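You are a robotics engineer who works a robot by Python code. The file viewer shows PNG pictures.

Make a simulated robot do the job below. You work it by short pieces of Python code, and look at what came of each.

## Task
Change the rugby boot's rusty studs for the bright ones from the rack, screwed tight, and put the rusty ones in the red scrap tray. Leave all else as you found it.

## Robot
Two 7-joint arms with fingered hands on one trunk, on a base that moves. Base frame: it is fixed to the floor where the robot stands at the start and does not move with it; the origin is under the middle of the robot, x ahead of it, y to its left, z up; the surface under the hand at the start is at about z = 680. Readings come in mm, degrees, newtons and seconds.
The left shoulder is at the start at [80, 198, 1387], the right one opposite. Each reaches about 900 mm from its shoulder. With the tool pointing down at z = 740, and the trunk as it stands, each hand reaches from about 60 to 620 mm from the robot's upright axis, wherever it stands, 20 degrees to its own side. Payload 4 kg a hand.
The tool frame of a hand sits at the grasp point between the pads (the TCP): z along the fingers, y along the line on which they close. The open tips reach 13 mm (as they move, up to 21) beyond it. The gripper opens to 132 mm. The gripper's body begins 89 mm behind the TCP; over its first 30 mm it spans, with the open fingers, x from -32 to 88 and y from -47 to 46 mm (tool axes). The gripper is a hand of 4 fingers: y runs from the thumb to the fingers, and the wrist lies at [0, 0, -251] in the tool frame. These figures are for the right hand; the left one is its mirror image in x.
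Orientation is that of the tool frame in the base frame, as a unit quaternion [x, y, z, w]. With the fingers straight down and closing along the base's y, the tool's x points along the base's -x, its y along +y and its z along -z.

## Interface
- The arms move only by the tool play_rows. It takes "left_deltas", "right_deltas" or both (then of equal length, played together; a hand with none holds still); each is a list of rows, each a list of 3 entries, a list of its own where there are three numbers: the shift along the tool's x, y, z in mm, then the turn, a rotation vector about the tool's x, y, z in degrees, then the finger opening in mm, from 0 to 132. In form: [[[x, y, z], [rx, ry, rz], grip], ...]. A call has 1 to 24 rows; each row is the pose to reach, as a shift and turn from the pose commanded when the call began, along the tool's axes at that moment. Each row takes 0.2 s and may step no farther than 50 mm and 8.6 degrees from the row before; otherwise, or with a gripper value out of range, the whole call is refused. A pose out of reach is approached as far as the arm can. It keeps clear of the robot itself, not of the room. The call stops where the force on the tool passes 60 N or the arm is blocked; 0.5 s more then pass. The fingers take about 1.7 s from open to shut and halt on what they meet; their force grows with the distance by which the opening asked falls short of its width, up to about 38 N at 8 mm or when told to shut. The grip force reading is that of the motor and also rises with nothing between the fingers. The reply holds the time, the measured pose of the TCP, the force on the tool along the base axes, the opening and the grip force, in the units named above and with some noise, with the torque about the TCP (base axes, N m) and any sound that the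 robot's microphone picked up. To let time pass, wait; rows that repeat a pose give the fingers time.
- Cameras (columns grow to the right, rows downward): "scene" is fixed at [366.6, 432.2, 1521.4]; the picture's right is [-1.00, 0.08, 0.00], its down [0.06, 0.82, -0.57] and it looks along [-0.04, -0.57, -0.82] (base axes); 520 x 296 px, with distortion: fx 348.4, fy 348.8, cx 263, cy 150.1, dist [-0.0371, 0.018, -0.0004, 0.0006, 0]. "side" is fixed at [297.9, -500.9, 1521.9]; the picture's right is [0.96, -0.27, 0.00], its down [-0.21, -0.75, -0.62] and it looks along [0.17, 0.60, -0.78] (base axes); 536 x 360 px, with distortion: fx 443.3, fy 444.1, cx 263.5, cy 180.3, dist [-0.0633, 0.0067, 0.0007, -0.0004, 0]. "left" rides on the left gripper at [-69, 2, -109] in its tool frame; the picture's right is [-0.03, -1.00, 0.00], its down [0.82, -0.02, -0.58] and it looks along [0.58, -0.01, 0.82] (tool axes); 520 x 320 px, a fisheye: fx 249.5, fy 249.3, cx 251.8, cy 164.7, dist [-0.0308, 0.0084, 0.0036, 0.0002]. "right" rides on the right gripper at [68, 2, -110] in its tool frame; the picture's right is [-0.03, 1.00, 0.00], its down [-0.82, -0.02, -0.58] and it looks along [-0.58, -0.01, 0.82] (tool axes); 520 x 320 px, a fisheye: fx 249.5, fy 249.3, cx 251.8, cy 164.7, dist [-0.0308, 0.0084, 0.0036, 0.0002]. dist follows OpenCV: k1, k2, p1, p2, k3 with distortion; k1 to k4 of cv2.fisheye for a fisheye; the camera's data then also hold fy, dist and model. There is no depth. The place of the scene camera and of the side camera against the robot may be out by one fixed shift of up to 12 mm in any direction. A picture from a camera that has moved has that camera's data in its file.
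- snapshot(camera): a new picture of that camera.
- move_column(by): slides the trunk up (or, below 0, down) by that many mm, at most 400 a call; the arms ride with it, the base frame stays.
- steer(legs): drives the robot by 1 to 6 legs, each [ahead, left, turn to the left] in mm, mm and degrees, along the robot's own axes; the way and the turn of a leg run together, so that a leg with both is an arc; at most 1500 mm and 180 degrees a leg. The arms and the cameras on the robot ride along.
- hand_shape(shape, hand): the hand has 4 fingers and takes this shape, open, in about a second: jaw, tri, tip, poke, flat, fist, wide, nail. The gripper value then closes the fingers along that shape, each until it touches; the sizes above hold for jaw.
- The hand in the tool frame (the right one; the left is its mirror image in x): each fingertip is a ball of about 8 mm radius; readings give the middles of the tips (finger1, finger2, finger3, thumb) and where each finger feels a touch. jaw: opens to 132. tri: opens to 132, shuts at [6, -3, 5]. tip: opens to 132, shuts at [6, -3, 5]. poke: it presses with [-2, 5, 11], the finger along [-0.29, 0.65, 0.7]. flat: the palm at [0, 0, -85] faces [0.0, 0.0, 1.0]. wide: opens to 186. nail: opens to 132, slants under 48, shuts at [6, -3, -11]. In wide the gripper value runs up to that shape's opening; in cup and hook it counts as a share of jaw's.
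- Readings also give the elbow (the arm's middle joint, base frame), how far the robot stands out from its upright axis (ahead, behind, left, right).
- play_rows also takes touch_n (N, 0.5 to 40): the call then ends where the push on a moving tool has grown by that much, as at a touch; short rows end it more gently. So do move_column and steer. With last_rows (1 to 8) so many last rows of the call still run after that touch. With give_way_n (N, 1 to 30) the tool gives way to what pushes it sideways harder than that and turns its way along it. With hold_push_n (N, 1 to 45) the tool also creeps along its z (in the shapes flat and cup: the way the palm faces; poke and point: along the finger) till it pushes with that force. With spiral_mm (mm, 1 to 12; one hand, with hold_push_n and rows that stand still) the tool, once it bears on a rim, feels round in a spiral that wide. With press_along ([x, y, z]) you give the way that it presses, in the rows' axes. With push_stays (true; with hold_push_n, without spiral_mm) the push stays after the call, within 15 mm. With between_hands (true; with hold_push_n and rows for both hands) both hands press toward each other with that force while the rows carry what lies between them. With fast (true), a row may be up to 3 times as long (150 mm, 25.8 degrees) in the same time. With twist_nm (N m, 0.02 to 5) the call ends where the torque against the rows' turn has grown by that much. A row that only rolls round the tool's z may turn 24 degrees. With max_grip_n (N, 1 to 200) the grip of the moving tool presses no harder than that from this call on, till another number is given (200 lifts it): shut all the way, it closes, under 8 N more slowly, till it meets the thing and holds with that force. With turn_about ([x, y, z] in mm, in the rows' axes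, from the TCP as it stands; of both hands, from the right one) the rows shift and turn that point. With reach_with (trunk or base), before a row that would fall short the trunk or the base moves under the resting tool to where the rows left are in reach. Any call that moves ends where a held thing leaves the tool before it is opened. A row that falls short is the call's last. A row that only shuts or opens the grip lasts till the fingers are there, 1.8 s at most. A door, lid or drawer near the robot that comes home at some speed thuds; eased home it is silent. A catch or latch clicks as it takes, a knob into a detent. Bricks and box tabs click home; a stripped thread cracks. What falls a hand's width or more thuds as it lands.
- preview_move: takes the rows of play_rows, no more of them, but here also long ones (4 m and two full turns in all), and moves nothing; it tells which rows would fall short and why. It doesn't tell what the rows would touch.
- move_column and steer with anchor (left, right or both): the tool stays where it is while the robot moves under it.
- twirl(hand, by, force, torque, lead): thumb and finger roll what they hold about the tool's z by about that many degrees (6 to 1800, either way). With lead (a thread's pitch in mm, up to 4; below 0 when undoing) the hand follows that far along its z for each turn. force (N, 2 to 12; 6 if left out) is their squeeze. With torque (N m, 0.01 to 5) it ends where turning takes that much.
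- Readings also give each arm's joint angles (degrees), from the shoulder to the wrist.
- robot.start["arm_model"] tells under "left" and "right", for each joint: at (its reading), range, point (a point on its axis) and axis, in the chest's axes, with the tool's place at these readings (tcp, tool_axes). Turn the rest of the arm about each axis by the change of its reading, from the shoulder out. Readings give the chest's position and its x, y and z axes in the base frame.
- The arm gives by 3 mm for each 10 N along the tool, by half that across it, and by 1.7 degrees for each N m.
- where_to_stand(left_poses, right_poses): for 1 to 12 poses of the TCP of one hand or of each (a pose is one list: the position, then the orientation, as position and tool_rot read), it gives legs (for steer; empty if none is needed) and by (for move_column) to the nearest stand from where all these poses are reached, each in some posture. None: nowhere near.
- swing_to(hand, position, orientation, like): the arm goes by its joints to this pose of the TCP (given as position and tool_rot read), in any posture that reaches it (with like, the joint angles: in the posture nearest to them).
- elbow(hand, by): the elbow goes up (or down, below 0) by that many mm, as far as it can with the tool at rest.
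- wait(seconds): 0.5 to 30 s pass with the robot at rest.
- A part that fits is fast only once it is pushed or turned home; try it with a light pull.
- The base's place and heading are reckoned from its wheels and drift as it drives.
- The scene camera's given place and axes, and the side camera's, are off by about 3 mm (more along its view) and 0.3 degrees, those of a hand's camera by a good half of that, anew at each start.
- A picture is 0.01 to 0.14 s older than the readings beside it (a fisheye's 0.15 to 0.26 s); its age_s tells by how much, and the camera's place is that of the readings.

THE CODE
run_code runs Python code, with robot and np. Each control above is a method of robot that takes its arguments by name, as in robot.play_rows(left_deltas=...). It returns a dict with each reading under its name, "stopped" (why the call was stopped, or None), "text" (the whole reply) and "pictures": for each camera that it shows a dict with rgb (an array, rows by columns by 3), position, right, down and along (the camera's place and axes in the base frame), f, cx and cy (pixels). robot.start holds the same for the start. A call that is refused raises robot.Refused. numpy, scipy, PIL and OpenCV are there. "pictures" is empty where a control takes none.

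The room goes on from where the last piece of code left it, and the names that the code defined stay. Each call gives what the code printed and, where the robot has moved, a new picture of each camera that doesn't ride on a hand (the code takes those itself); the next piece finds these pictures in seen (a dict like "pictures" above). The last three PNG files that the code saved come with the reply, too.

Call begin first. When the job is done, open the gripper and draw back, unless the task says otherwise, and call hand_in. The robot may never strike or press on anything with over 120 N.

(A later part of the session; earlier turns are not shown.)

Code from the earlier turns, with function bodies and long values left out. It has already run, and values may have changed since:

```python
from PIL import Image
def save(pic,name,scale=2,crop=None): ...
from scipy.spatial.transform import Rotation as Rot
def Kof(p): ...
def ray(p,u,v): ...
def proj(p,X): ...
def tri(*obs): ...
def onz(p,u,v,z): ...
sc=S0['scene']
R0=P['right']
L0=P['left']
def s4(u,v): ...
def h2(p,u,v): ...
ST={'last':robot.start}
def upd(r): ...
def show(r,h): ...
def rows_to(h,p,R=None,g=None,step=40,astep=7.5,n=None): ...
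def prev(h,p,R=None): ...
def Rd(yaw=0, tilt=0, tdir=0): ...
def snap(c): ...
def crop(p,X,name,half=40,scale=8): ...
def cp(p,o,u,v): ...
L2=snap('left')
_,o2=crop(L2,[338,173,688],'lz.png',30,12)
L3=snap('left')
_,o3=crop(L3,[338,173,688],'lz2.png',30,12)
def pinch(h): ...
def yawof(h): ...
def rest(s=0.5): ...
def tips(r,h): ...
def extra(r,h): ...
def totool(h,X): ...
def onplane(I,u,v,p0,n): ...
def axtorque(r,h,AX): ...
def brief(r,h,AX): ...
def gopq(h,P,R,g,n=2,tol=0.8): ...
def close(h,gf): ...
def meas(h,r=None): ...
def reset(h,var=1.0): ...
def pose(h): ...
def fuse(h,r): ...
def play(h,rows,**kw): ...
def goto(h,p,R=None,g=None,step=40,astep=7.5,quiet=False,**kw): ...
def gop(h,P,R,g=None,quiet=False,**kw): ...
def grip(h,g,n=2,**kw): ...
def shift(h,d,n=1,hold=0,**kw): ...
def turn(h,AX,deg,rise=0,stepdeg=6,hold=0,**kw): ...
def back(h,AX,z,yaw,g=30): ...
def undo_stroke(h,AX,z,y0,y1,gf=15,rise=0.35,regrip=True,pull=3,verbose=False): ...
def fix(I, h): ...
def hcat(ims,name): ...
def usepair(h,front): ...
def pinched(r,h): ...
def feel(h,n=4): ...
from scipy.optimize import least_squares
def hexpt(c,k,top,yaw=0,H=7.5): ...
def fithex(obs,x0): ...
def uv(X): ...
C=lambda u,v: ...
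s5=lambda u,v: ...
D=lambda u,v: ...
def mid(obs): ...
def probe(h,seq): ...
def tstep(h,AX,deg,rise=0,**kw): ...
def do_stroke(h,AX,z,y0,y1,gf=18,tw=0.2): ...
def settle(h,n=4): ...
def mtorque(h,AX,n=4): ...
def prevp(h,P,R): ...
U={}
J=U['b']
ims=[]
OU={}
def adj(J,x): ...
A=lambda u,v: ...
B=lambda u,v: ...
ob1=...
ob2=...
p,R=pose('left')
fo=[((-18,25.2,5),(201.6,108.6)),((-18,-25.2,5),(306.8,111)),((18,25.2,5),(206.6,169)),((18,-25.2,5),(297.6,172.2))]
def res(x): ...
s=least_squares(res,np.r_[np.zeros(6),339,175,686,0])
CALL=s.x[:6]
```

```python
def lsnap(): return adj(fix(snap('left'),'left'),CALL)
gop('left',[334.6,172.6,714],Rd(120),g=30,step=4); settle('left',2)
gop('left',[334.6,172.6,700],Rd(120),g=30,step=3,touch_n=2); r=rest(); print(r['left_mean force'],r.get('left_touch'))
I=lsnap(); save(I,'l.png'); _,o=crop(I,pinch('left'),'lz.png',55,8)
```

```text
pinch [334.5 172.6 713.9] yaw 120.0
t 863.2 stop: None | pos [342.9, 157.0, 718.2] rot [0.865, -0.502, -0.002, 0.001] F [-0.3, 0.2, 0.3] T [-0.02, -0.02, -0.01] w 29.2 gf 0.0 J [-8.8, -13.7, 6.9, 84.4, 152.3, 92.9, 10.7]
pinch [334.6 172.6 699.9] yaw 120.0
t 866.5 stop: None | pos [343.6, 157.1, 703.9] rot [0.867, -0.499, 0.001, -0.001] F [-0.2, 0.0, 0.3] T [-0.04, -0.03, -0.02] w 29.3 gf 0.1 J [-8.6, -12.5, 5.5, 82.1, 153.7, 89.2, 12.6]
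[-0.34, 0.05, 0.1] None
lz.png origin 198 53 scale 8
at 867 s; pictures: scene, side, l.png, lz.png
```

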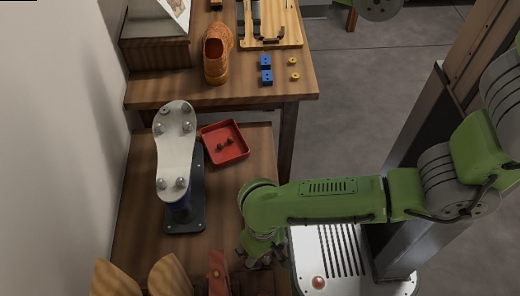

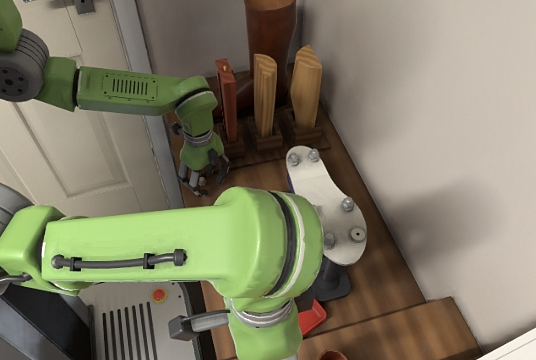

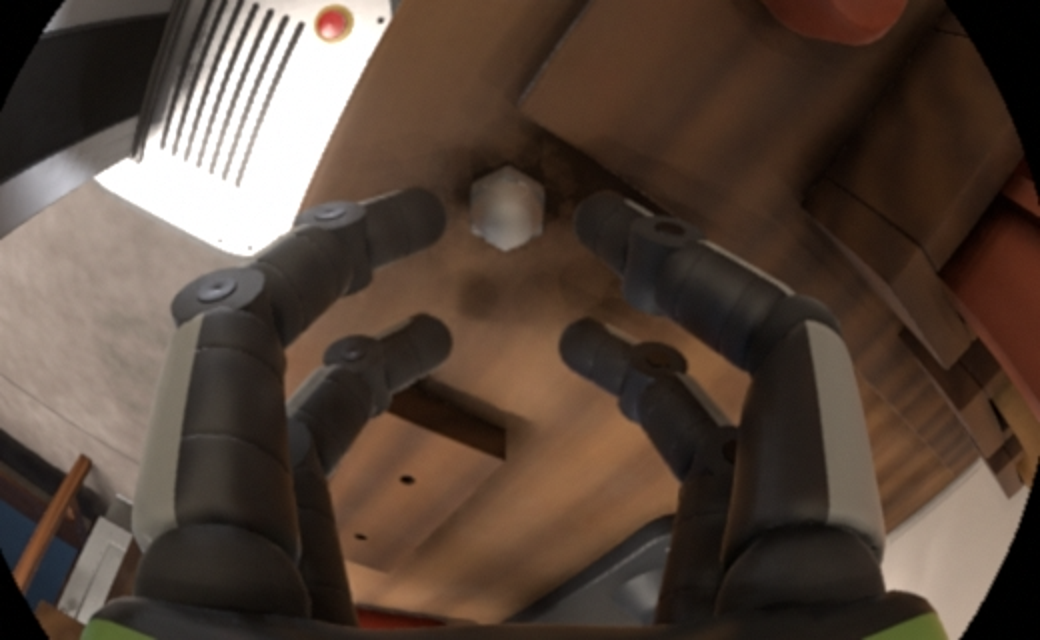

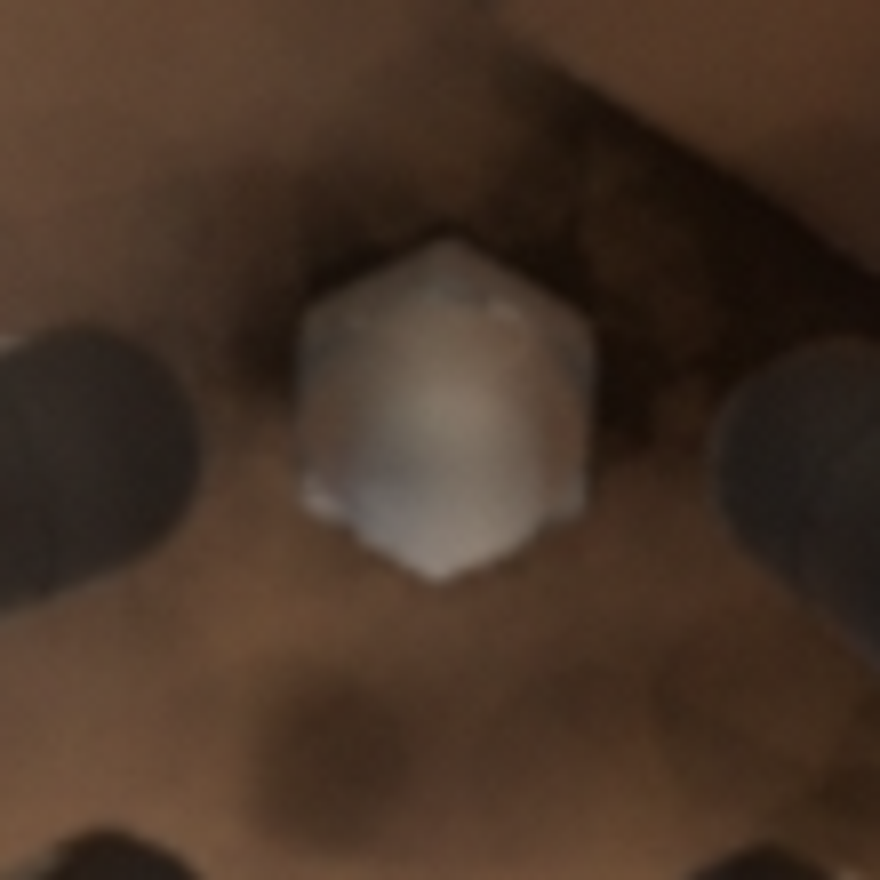

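```python
shift('left',pose('left')[1].apply([0,0.6,0])+[0,0,-4],2,2)
for i in range(4):
    r=shift('left',[0,0,-0.9],1,0); r=rest(); F=r['left_mean force']; print(pinch('left'),F,r.get('left_touch'))
    if F[2]>1.0: shift('left',[0,0,1.2],1,2); break
I1=lsnap()
r=close('left',5); r=rest(1); print(r.get('left_touch'),r['left_mean force'],r['left_finger_force'])
I2=lsnap()
hcat([crop(I1,pinch('left'),None,45,8)[0],crop(I2,pinch('left'),None,45,8)[0]],'z.png')
```

```text
[334.1 172.4 695.2] [0.13, -0.1, 0.01] None
[334.1 172.4 694.3] [-0.03, -0.04, 0.1] None
[334.1 172.4 693.4] [0.41, -0.35, -0.14] None
[334.1 172.4 692.5] [-0.31, -0.22, 0.23] None
[[-18.2, 10.3, 3.5], None, None, [-18.9, -7.7, 5.5]] [0.12, -0.06, -0.08] 4.9
None origin 210 63 scale 8
None origin 210 63 scale 8
at 875 s; pictures: scene, side, z.png
```

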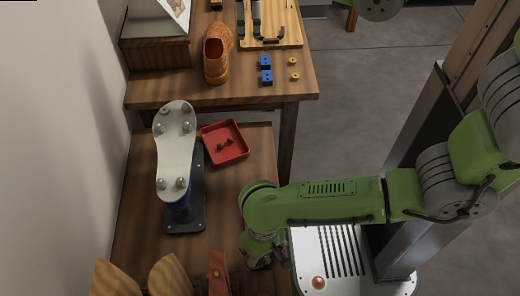

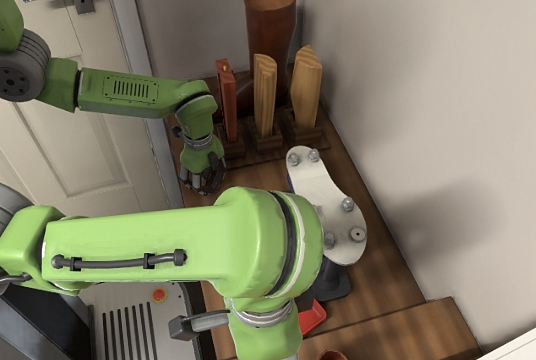

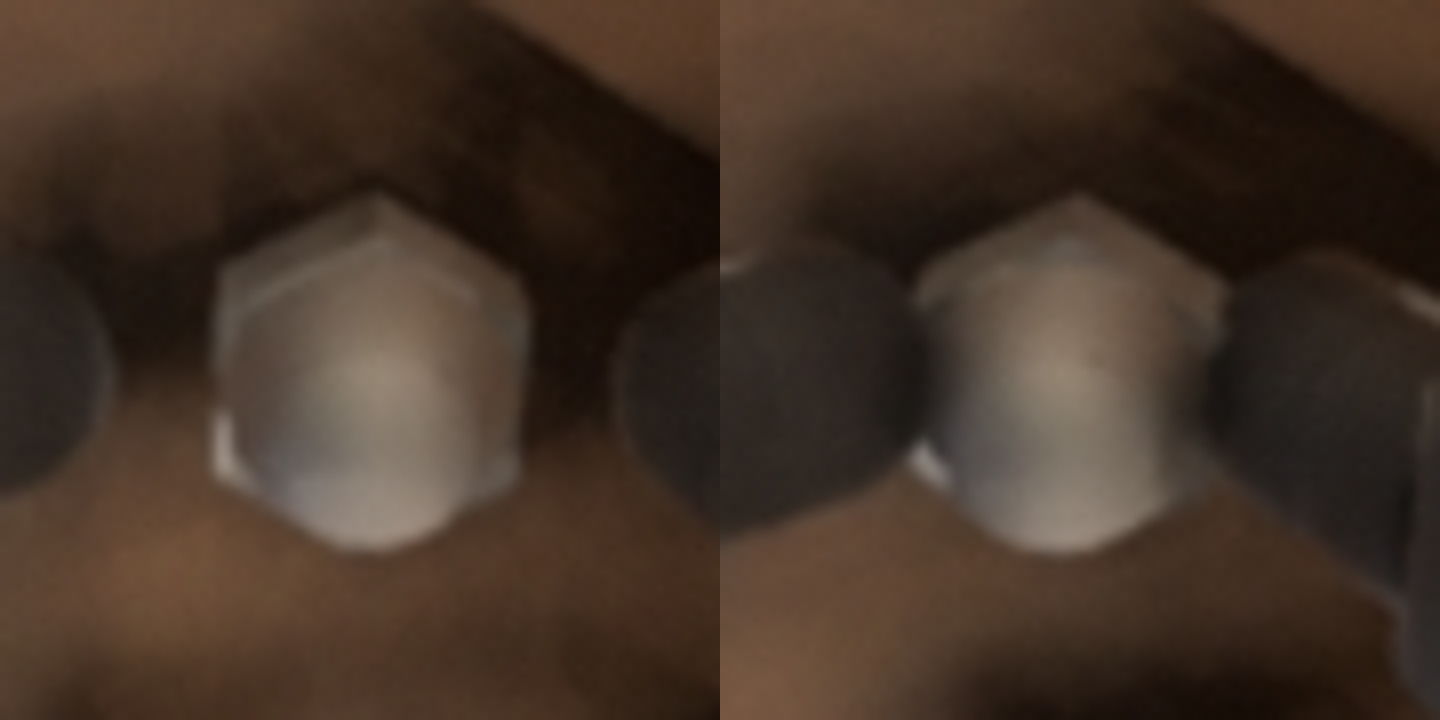

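```python
grip('left',0,3,max_grip_n=20); r=rest(); print(r.get('left_touch'))
shift('left',[0,0,24],4,1); r=shift('left',[0,-10,50],3,2); print(r.get('left_touch'))
gop('left',[370,80,880],Rd(150),step=25,quiet=True)
gop('left',[420,20,930],Rd(170),step=25)
r=upd(robot.move_column(by=-130,anchor='both')); print(r['stopped'],r['left_position'],r['right_position'],r['chest position'],r.get('left_touch'),r['right_elbow'],r['left_elbow'])
rest(); reset('left'); reset('right')
for yw in (120,180,240): prevp('left',[563,-158,880],Rd(yw))
```

```text
[[-18.6, 10.2, 4.3], None, None, [-18.3, -8.3, 4.6]]
[[-17.5, 9.6, 4.3], None, None, [-18.1, -8.7, 5.3]]
pinch [419.9  20.2 929.9] yaw 170.0
t 881.7 stop: None | pos [437.5, 17.6, 934.7] rot [0.996, -0.087, -0.001, 0.001] F [0.5, 0.4, 0.7] T [-0.01, -0.02, 0.02] w 8.5 gf 20.1 J [-26.6, -0.9, 27.0, 86.8, 119.8, 148.3, 46.2]
   > left_touch: [[-17.9, 9.7, 3.4], -, -, [-17.4, -7.4, 5.5]]
None [437.9, 17.4, 935.0] [342.6, -331.8, 978.7] [0.8, -0.7, 1393.2] [[-18.0, 10.1, 4.9], None, None, [-18.2, -8.0, 4.4]] [80.9, -196.9, 1134.7] [176.3, 149.3, 1090.4]
left hand would fall short: row 10 (row 10: the arm is stretched; short by 19.0 mm and 4.0 degrees; the last pose is in reach with the trunk moved by -50.0 mm; with reach_with the robot looks for a place from which the rows are in reach)
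left hand would fall short: row 10 (row 10: the arm is stretched; short by 17.0 mm and 1.0 degrees; the last pose is in reach with the trunk moved by -50.0 mm; with reach_with the robot looks for a place from which the rows are in reach)
every row is in reach
at 883 s; pictures: scene, side
```

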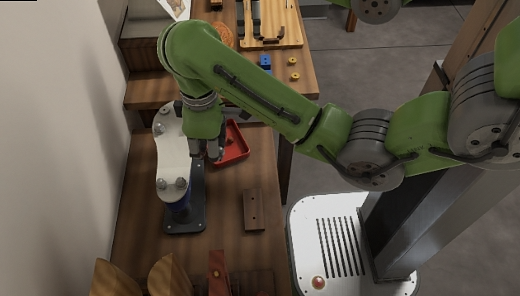

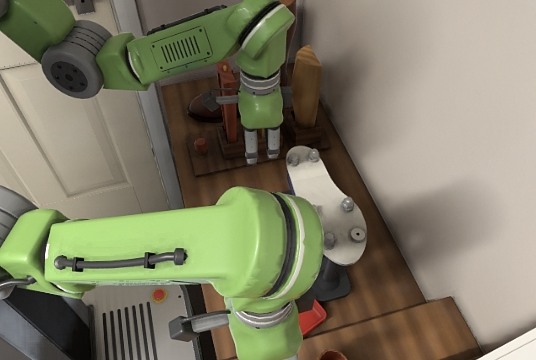

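```python
print(r['text'])
print('blue',tri((sc,267.5,76),h2(R0,286,71)),'shoe heel',tri((sc,217,74),h2(R0,310,250)),'corner',tri((sc,318,93),h2(L0,869,325)))
```

```text
time_s: 882.7
left_position: [437.9, 17.4, 935.0]
left_tool_rot: [0.996, -0.087, -0.001, 0.001]
left_ft_force: [0.3, 0.0, -0.4]
left_torque: [0.03, -0.02, 0.02]
left_gripper_width: 8.5
left_finger_force: 19.7
left_shape: tip
left_fingertips: [[-18.6, 14.5, 4.7], [16.8, 5.0, 4.3], [18.3, -4.6, 4.9], [-17.6, -13.2, 5.1]]
left_touch: [[-18.0, 10.1, 4.9], -, -, [-18.2, -8.0, 4.4]]
left_joint angles: [-26.6, -0.1, 26.7, 88.5, 115.3, 153.7, 41.7]
left_elbow: [176.3, 149.3, 1090.4]
right_position: [342.6, -331.8, 978.7]
right_tool_rot: [-0.001, 1.0, 0.001, -0.001]
right_ft_force: [0.4, 0.8, -0.1]
right_torque: [-0.01, -0.02, -0.01]
right_gripper_width: 59.0
right_finger_force: 0.0
right_shape: tip
right_fingertips: [[17.6, 37.7, 5.1], [-18.0, 36.8, 5.3], [-18.6, -36.8, 4.8], [18.4, -37.1, 4.0]]
right_joint angles: [27.2, -40.5, 68.6, 87.0, 114.6, 154.2, -2.8]
right_elbow: [80.9, -196.9, 1134.7]
right hand out of reach, approached as far as the arm can: row 1
trunk travel left (down, up): [-799.0, 41.0]
robot x, y, heading: [-1.4, -3.9, -0.3]
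stands out: [498.0, 275.0, 288.0, 403.0]
chest position: [0.8, -0.7, 1393.2]
chest axes: [[1.0, 0.0, -0.0015], [0.0, 1.0, 0.0007], [0.0015, -0.0007, 1.0]]
blue (array([ 292.9, -330.2,  806. ]), array([1.5, 1.5])) shoe heel (array([ 437.2, -335.1,  815.1]), array([5.8, 5.8])) corner (array([ 154.7, -271.1,  793.1]), array([6., 6.]))
at 883 s; pictures: none, as the robot has not moved
```

```python
gop('left',[490,-70,925],Rd(180),step=25)
r=upd(robot.move_column(by=-75,anchor='left')); print(r['stopped'],r['left_position'],r['right_position'],r['chest position'],r.get('left_touch'),r['right_elbow'],r['left_elbow'],r['left_joint angles'])
rest(); reset('left'); reset('right')
for yw in (120,180,240): prevp('left',[563,-158,880],Rd(yw))
```

```text
pinch [489.  -69.5 925.4] yaw 179.8
t 884.8 stop: None | pos [506.2, -69.2, 930.8] rot [1.0, -0.003, 0.0, -0.002] F [0.6, 0.7, -0.2] T [-0.02, -0.01, 0.01] w 8.5 gf 19.7 J [-32.2, 25.5, 10.3, 71.5, 128.1, 136.9, 70.2]
   > left_touch: [[-17.8, 10.5, 4.0], -, -, [-17.7, -8.7, 4.4]]
None [508.1, -69.3, 931.0] [342.2, -330.9, 907.7] [2.1, -0.4, 1334.5] [[-18.4, 10.2, 4.0], None, None, [-17.4, -8.0, 5.4]] [79.9, -196.1, 1068.7] [262.3, 81.5, 1081.8] [-32.1, 26.1, 15.3, 74.6, 112.2, 156.8, 54.1]
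every row is in reach
every row is in reach
every row is in reach
at 889 s; pictures: scene, side
```

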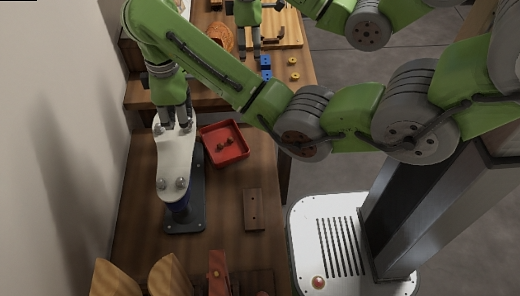

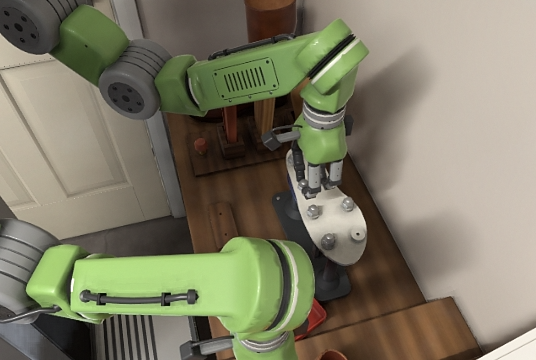

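```python
H={};OH={};ims=[]
for nm,yw in (('a',180),('b',240)):
    gop('left',[562.8,-158.2,920],Rd(yw),step=15); settle('left',4); r=rest()
    H[nm]=lsnap(); im,OH[nm]=crop(H[nm],[562.8,-158.2,890],None,45,8); ims.append(im)
    print(proj(H[nm],[562.8,-158.2,872]), (proj(H[nm],[562.8,-158.2,872])-OH[nm][:2]+.5)*8)
hcat(ims,'z.png'); save(H['b'],'l.png')
```

```text
pinch [ 562.3 -158.   920. ] yaw -179.9
t 891.6 stop: None | pos [579.8, -157.7, 925.1] rot [1.0, 0.002, 0.001, 0.0] F [0.1, -0.5, 0.5] T [0.0, -0.03, 0.01] w 8.5 gf 19.8 J [-35.4, 60.4, -6.7, 42.5, 140.1, 118.2, 85.8]
   > left_touch: [[-18.2, 9.8, 4.2], -, -, [-17.8, -8.0, 5.2]]
None origin 209 46 scale 8
[253.4  82.5] [359.6 295.7]
pinch [ 562.9 -158.3  920. ] yaw -120.0
t 897.0 stop: None | pos [572.2, -143.1, 925.1] rot [0.867, 0.498, -0.002, -0.002] F [0.4, -0.9, -0.2] T [0.04, -0.02, 0.0] w 8.5 gf 19.8 J [-34.7, 55.2, -4.8, 49.9, 136.2, 125.1, 140.5]
   > left_touch: [[-18.3, 10.0, 3.5], -, -, [-18.0, -8.1, 5.6]]
None origin 211 44 scale 8
[255.   80.5] [356.3 296.3]
at 900 s; pictures: scene, side, z.png, l.png
```

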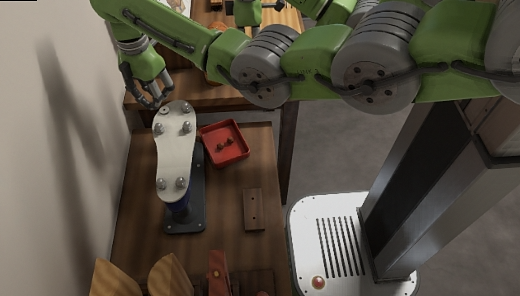

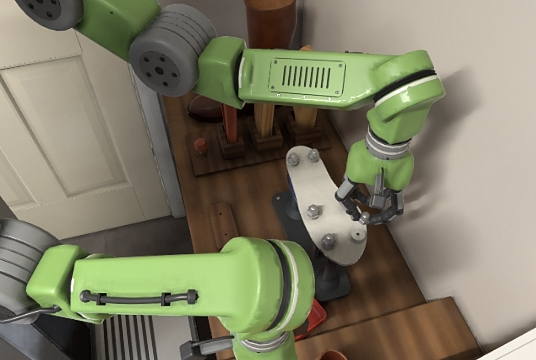

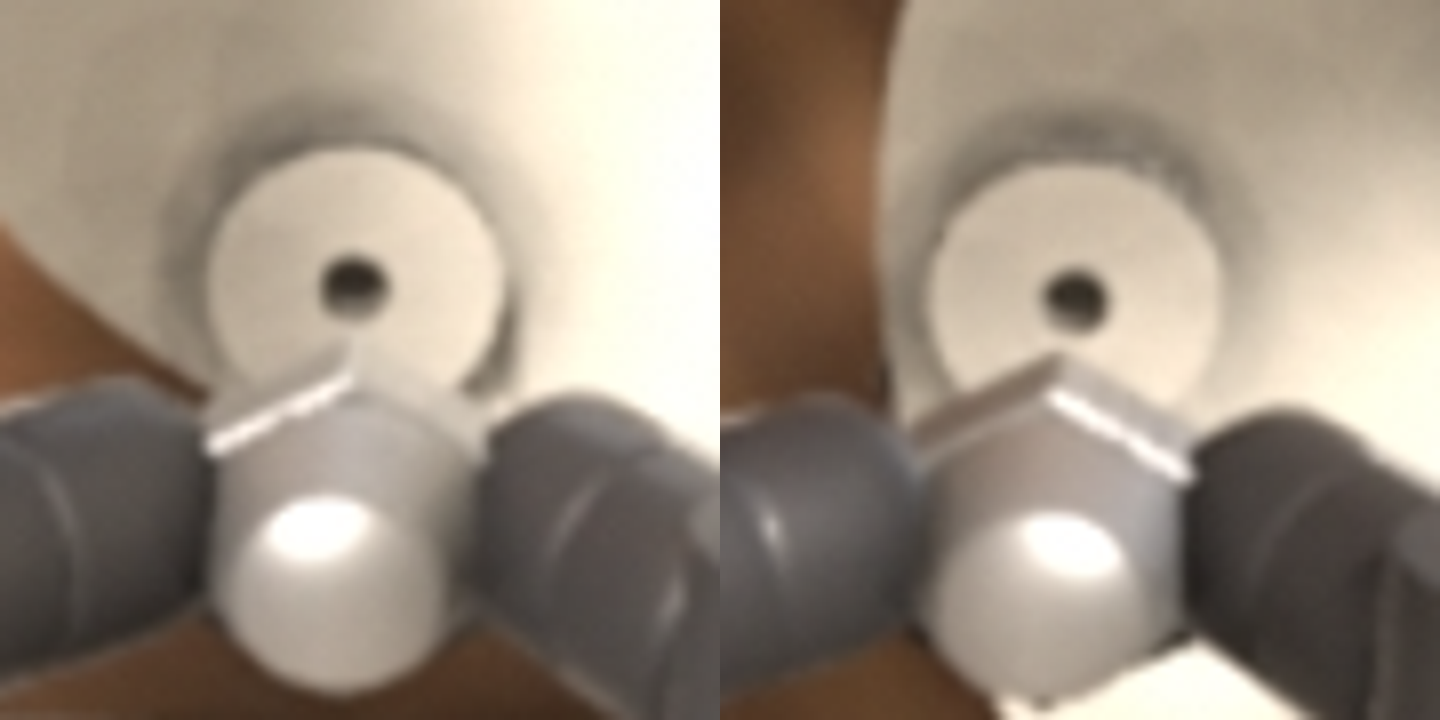

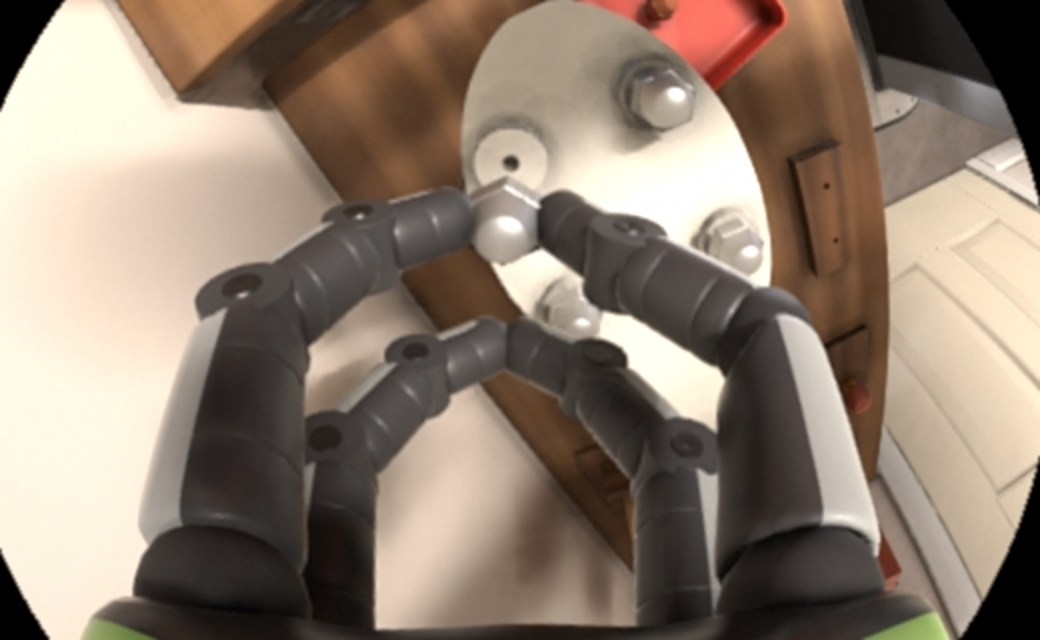

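```python
def rawcrop(J,gain=1.0,box=(228,80,280,140),s=13):
    return Image.fromarray(np.clip(J['rgb'][box[1]:box[3],box[0]:box[2]]*gain,0,255).astype(np.uint8)).resize(((box[2]-box[0])*s,(box[3]-box[1])*s),Image.BICUBIC)
hcat([rawcrop(I2,1.5),rawcrop(H['b'],0.95)],'z.png')
```

```text
at 900 s; pictures: z.png
```

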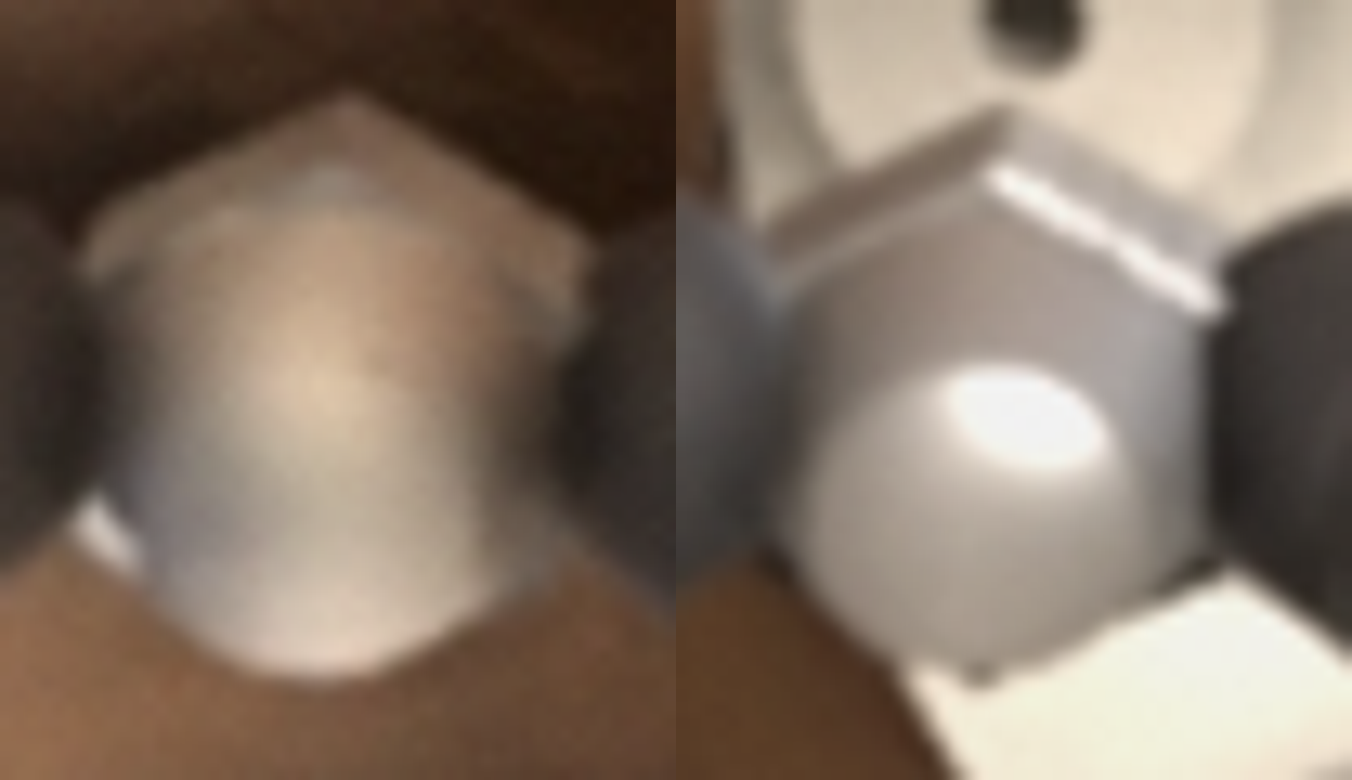

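```python
ha=onz(*cp(H['a'],OH['a'],355,288),872); hb=onz(*cp(H['b'],OH['b'],356,301),872); print(ha,hb)
HT=(0.3*ha+0.7*hb)
off=Rd(240).apply([0,0.9,0])
gop('left',[HT[0]-off[0],HT[1]-off[1],895],Rd(240),step=8,quiet=True); settle('left',2)
J=lsnap(); im1,o=crop(J,pinch('left'),None,45,8)
gop('left',[HT[0]-off[0],HT[1]-off[1],885],Rd(240),step=3,quiet=True)
for i in range(16):
    r=shift('left',[0,0,-0.6],1,0); r=rest(); F=r['left_mean force']; print(pinch('left'),F)
    if F[2]>2.5: break
print(r.get('left_touch'))
I=lsnap(); save(I,'l.png'); hcat([im1,crop(I,pinch('left'),None,45,8)[0]],'z.png')
```

```text
[ 562.2 -158.5  872. ] [ 563.  -157.8  872. ]
None origin 208 60 scale 8
[ 561.9 -157.5  884.5] [-0.35, 0.04, -0.25]
[ 561.9 -157.5  883.9] [-0.15, -0.04, -0.05]
[ 561.9 -157.5  883.3] [0.25, -0.04, -0.24]
[ 561.9 -157.5  882.7] [-0.09, 0.43, -0.47]
[ 561.9 -157.5  882.1] [-0.45, -0.19, -0.14]
[ 561.9 -157.5  881.5] [-1.0, 0.39, -0.34]
[ 561.9 -157.5  880.9] [-0.96, -1.6, -0.16]
[ 561.9 -157.5  880.3] [-0.88, -0.33, 0.95]
[ 561.9 -157.5  879.7] [-0.34, -0.41, 1.76]
[ 561.9 -157.5  879.1] [-0.04, 0.11, 2.48]
[ 561.9 -157.5  878.5] [-0.37, 0.52, 2.57]
[[-18.8, 10.0, 3.8], None, None, [-17.8, -8.0, 3.5]]
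None origin 210 61 scale 8
at 914 s; pictures: scene, side, l.png, z.png
```

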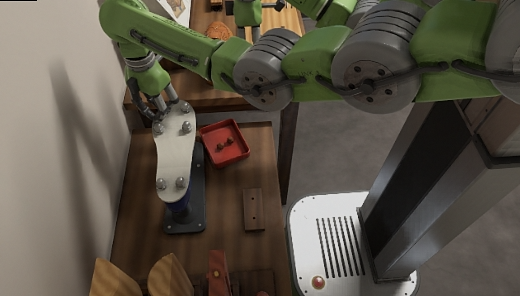

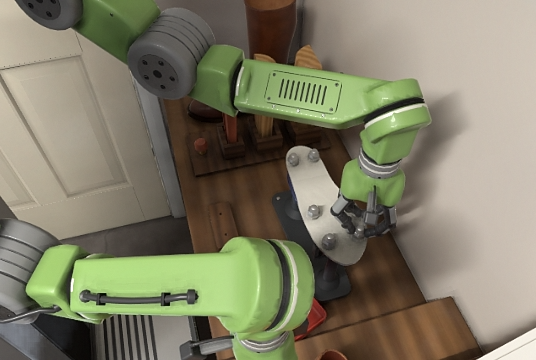

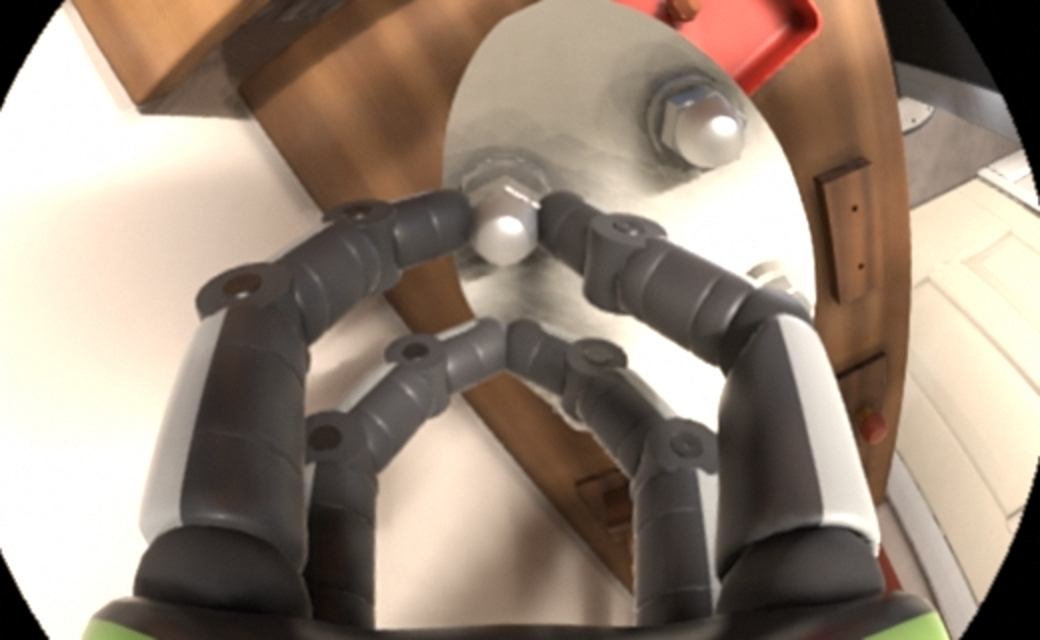

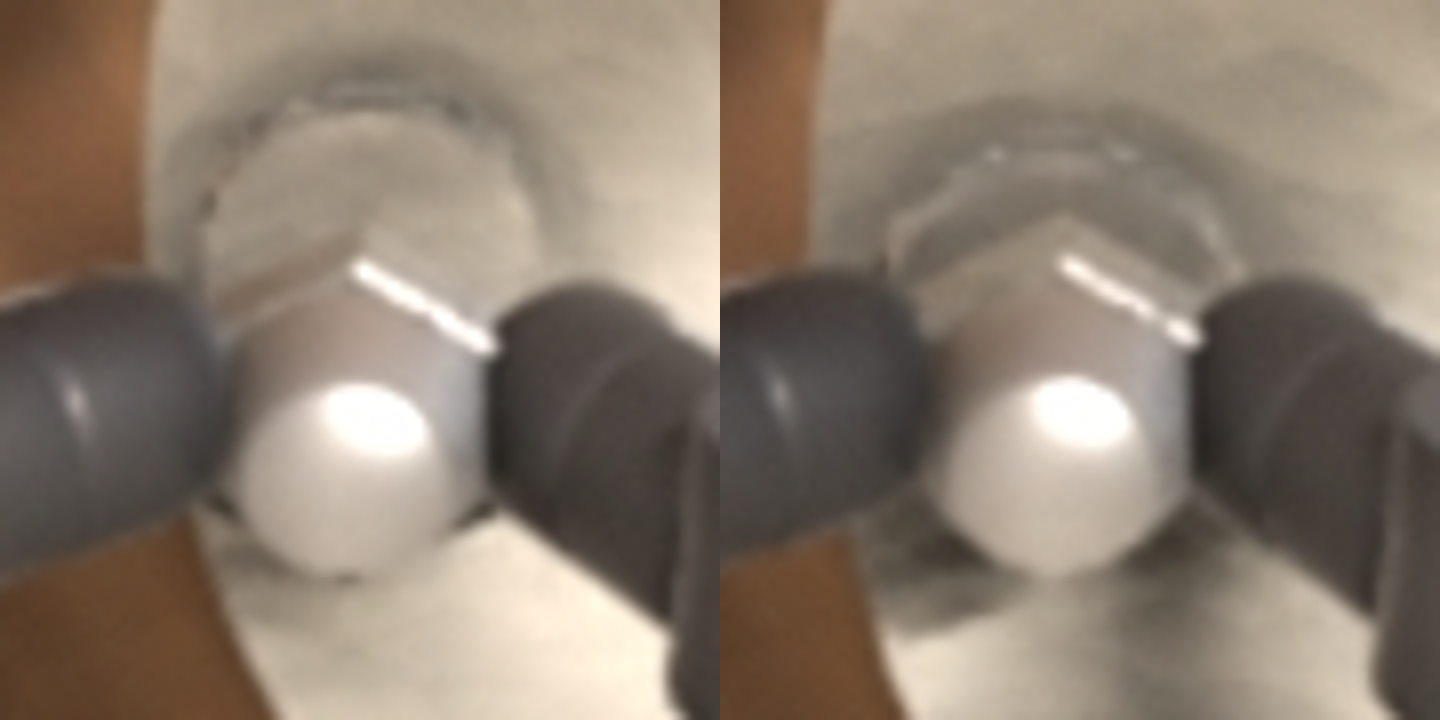

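```python
def back(h,AX,z,yaw,g=30):
    grip(h,g,2)
    d=(yaw-yawof(h)+180)%360-180
    if abs(d)>1: turn(h,AX,d,stepdeg=8,hold=2)
    return gop(h,[AX[0],AX[1],z],Rd(yaw),g,quiet=True)
AXT=(pinch('left')+off)[:2]; print(AXT)
for d in [-15,-15,-30,-30,-30]:
    if tstep('left',AXT,d,rise=d/360*0.8): break
    if np.linalg.norm(ST['last']['left_mean force'][:2])>6: break
r=shift('left',[0,0,4.5],2,3); r=rest(); print('pull',r['left_mean force'],r.get('left_touch'))
I=lsnap(); save(I,'l.png'); crop(I,pinch('left'),'z.png',45,8)
```

```text
[ 562.7 -158. ]
yaw -135.0 [ 562.  -157.3  878.5] F [-0.48, 0.38, 5.17] Tz 0.03 [[-18.4, 9.4, 4.5], None, None, [-18.6, -8.1, 3.7]] None []
yaw -150.0 [ 562.2 -157.2  878.4] F [-0.06, -0.77, 3.79] Tz -0.00 [[-17.9, 10.5, 4.1], None, None, [-18.4, -8.0, 4.4]] None []
yaw -180.0 [ 562.7 -157.1  878.4] F [-1.78, 0.38, 3.46] Tz 0.03 [[-18.8, 9.9, 3.9], None, None, [-18.8, -8.2, 4.1]] None []
yaw 150.0 [ 563.1 -157.2  878.3] F [-0.45, 1.2, 4.37] Tz 0.02 [[-19.4, 9.9, 4.7], None, None, [-19.1, -8.9, 4.5]] None []
yaw 120.0 [ 563.4 -157.5  878.2] F [-0.31, 0.96, 3.81] Tz 0.03 [[-17.9, 10.4, 3.7], None, None, [-18.3, -8.3, 4.7]] None []
pull [-1.36, 2.37, -1.73] [[-17.7, 9.7, 4.6], None, None, [-19.0, -8.0, 3.9]]
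z.png origin 212 61 scale 8
at 929 s; pictures: scene, side, l.png, z.png
```

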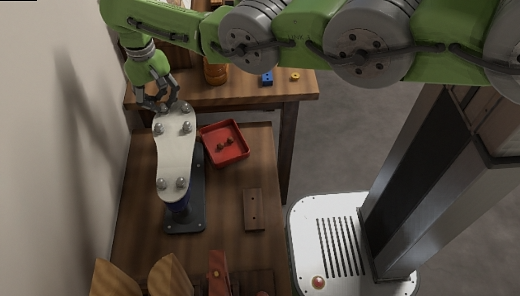

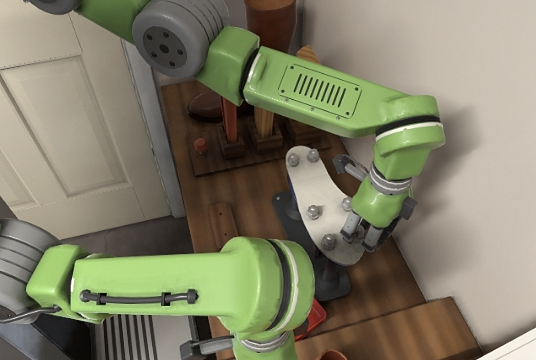

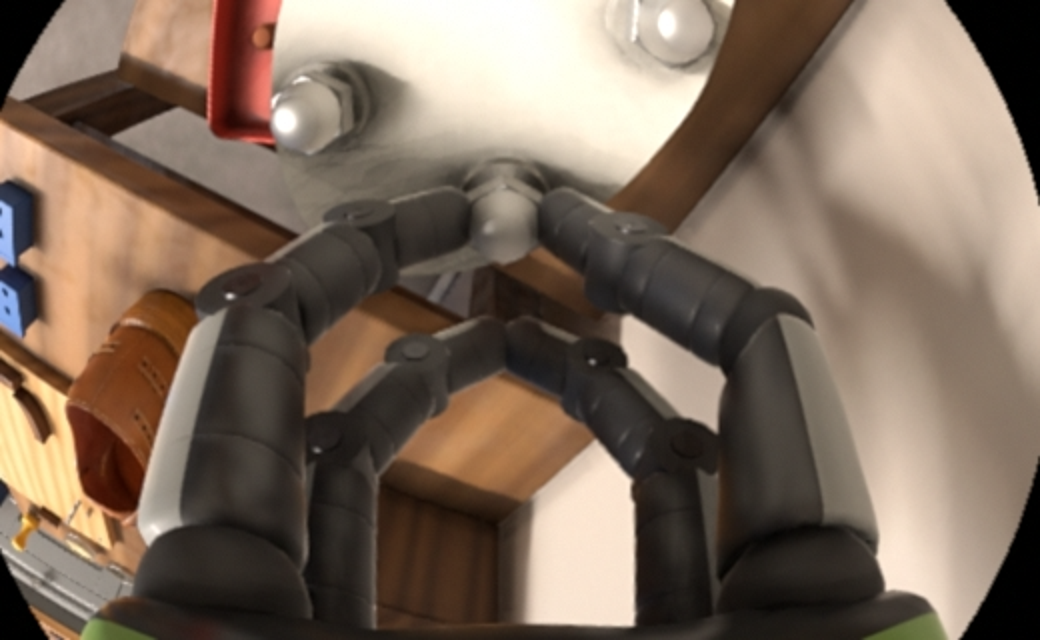

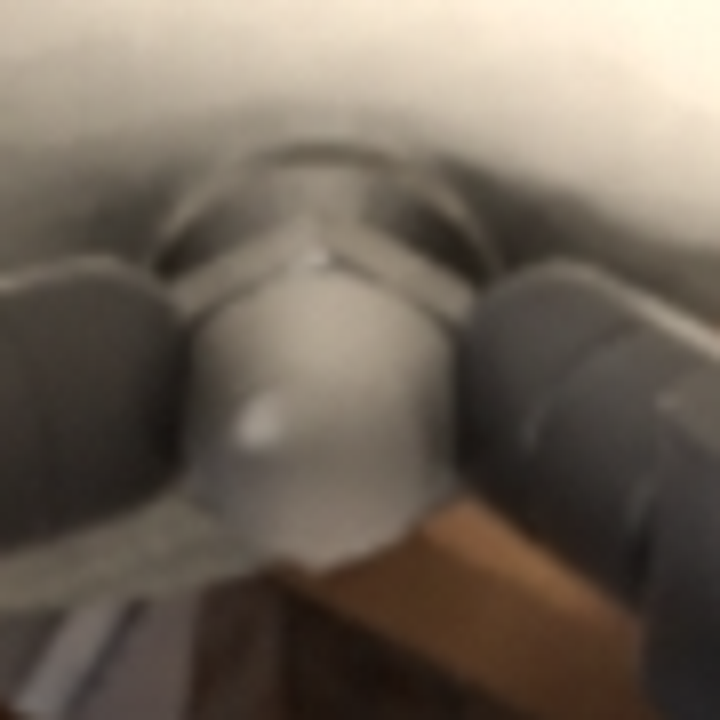

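```python
r=shift('left',[0,0,1.2],1,3); r=rest(); print('pull',r['left_mean force'])
if r['left_mean force'][2]<-2.5:
    shift('left',[0,0,-3],1,2)
    AXT=np.array([562.7,-157.9]); z=880.4; nst=1
    for k in range(6):
        s=do_stroke('left',AXT,z,240,120,gf=16,tw=0.18); nst+=1; z-=0.18
        if s: print(s); break
    print(nst,z)
I=lsnap(); save(I,'l.png'); crop(I,pinch('left'),'z.png',45,8)
```

```text
pull [-1.01, 2.51, -4.21]
yaw 120.0 pinch [ 562.7 -157.7  880.3] F [-1.7, 1.5, 0.1] Tz -0.00 w 9.6 gf 16.4 touch [[-19.4, 10.2, 5.1], None, None, [-17.8, -8.2, 4.4]] stop None []
yaw 120.0 pinch [ 562.8 -157.9  879.7] F [0.6, -2.3, -0.3] Tz -0.00 w 10.0 gf 15.4 touch [[-18.9, 9.6, 4.8], None, None, [-17.7, -8.5, 4.2]] stop None []
yaw 120.0 pinch [ 562.7 -157.8  879.9] F [0.9, -0.9, 0.9] Tz 0.03 w 10.2 gf 15.6 touch [[-18.6, 8.5, 3.7], None, None, [-17.5, -8.9, 3.7]] stop None []
yaw 120.0 pinch [ 562.8 -157.9  879.6] F [0.6, -1.6, -0.1] Tz 0.03 w 9.5 gf 16.0 touch [[-18.8, 8.8, 4.8], None, None, [-18.3, -9.5, 4.1]] stop None []
yaw 120.0 pinch [ 562.7 -157.8  879.4] F [-0.5, 2.9, -0.3] Tz -0.00 w 9.5 gf 15.8 touch [[-19.0, 8.5, 3.9], None, None, [-18.6, -8.8, 5.3]] stop None []
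yaw 120.0 pinch [ 562.7 -157.8  879. ] F [-0.2, 1.1, 0.1] Tz 0.01 w 9.3 gf 16.0 touch [[-18.6, 10.2, 4.9], None, None, [-17.9, -9.1, 4.7]] stop None []
7 879.3200000000003
z.png origin 209 64 scale 8
at 1014 s; pictures: scene, side, l.png, z.png
```

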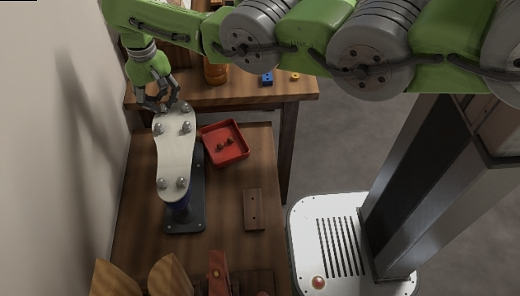

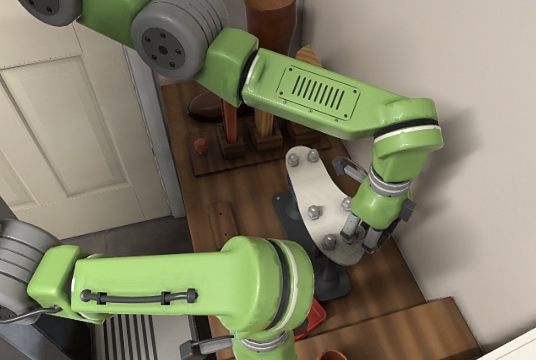

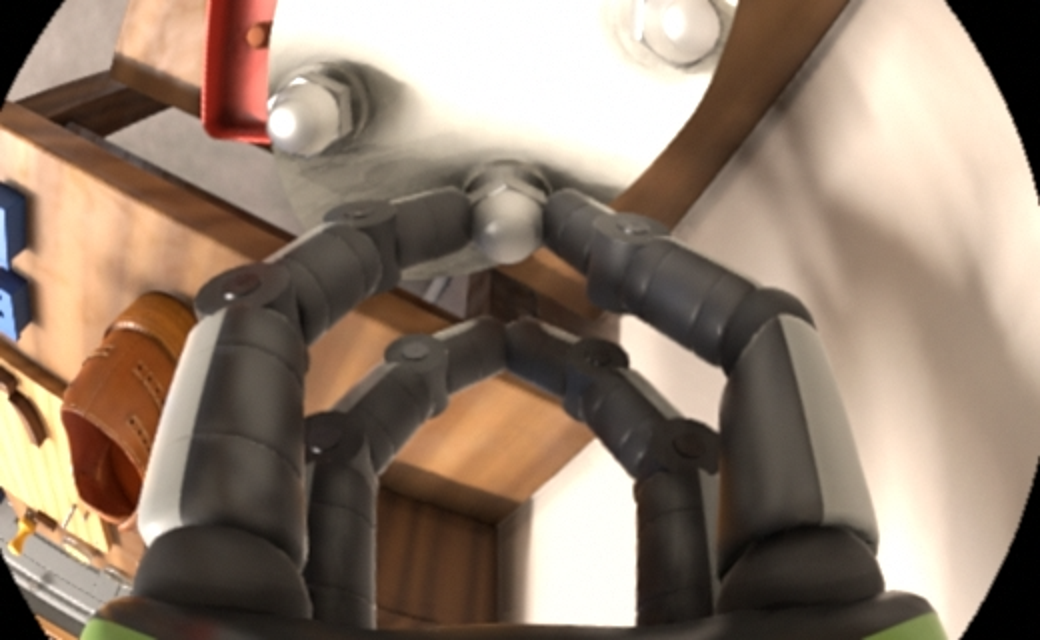

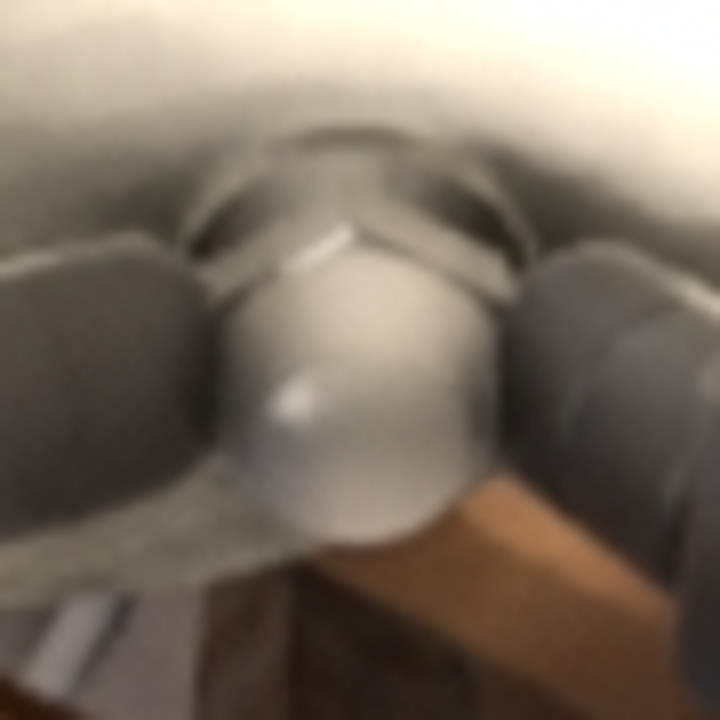

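```python
for k in range(7):
    s=do_stroke('left',AXT,max(z,878.9),240,120,gf=16,tw=0.15); nst+=1; z-=0.18
    if s: print(s); break
print(nst,z)
r=rest(); brief(r,'left',AXT)
I=lsnap(); save(I,'l.png'); crop(I,pinch('left'),'z.png',45,8)
```

```text
yaw 120.0 pinch [ 562.7 -157.9  879. ] F [0.4, -0.5, -1.1] Tz 0.03 w 8.3 gf 15.5 touch [[-19.0, 9.2, 4.7], None, None, [-18.0, -9.0, 5.1]] stop None []
yaw 120.0 pinch [ 562.8 -157.9  878.8] F [-0.9, 1.8, -0.2] Tz 0.05 w 9.3 gf 16.2 touch [[-18.4, 8.5, 5.3], None, None, [-19.0, -9.0, 4.1]] stop None []
yaw 120.0 pinch [ 562.5 -157.8  878.7] F [-1.2, 1.4, -0.2] Tz 0.02 w 8.9 gf 16.1 touch [[-19.0, 9.5, 5.3], None, None, [-18.9, -9.6, 4.9]] stop None []
yaw 120.0 pinch [ 562.4 -158.   878.7] F [1.1, -1.9, -0.2] Tz 0.00 w 8.3 gf 16.2 touch [[-19.1, 9.1, 4.9], None, None, [-17.7, -8.8, 5.3]] stop None []
yaw 123.8 pinch [ 563.5 -158.7  878.3] F [-2.2, -1.5, 0.4] Tz 0.09 w 10.0 gf 16.2 touch [[-18.6, 8.4, 4.8], None, None, [-17.7, -10.1, 4.3]] stop stopped in row 22 (left hand): the torque grew by the amount asked; the commanded pose is now the measured one []
stopped in row 22 (left hand): the torque grew by the amount asked; the commanded pose is now the measured one
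12 878.4200000000005
yaw 123.8 pinch [ 563.5 -158.7  878.3] F [-2.7, -2.4, 0.3] Tz 0.06 w 10.0 gf 16.2 touch [[-18.9, 7.6, 5.1], None, None, [-18.3, -9.3, 3.6]] stop None []
z.png origin 211 66 scale 8
at 1083 s; pictures: scene, side, l.png, z.png
```

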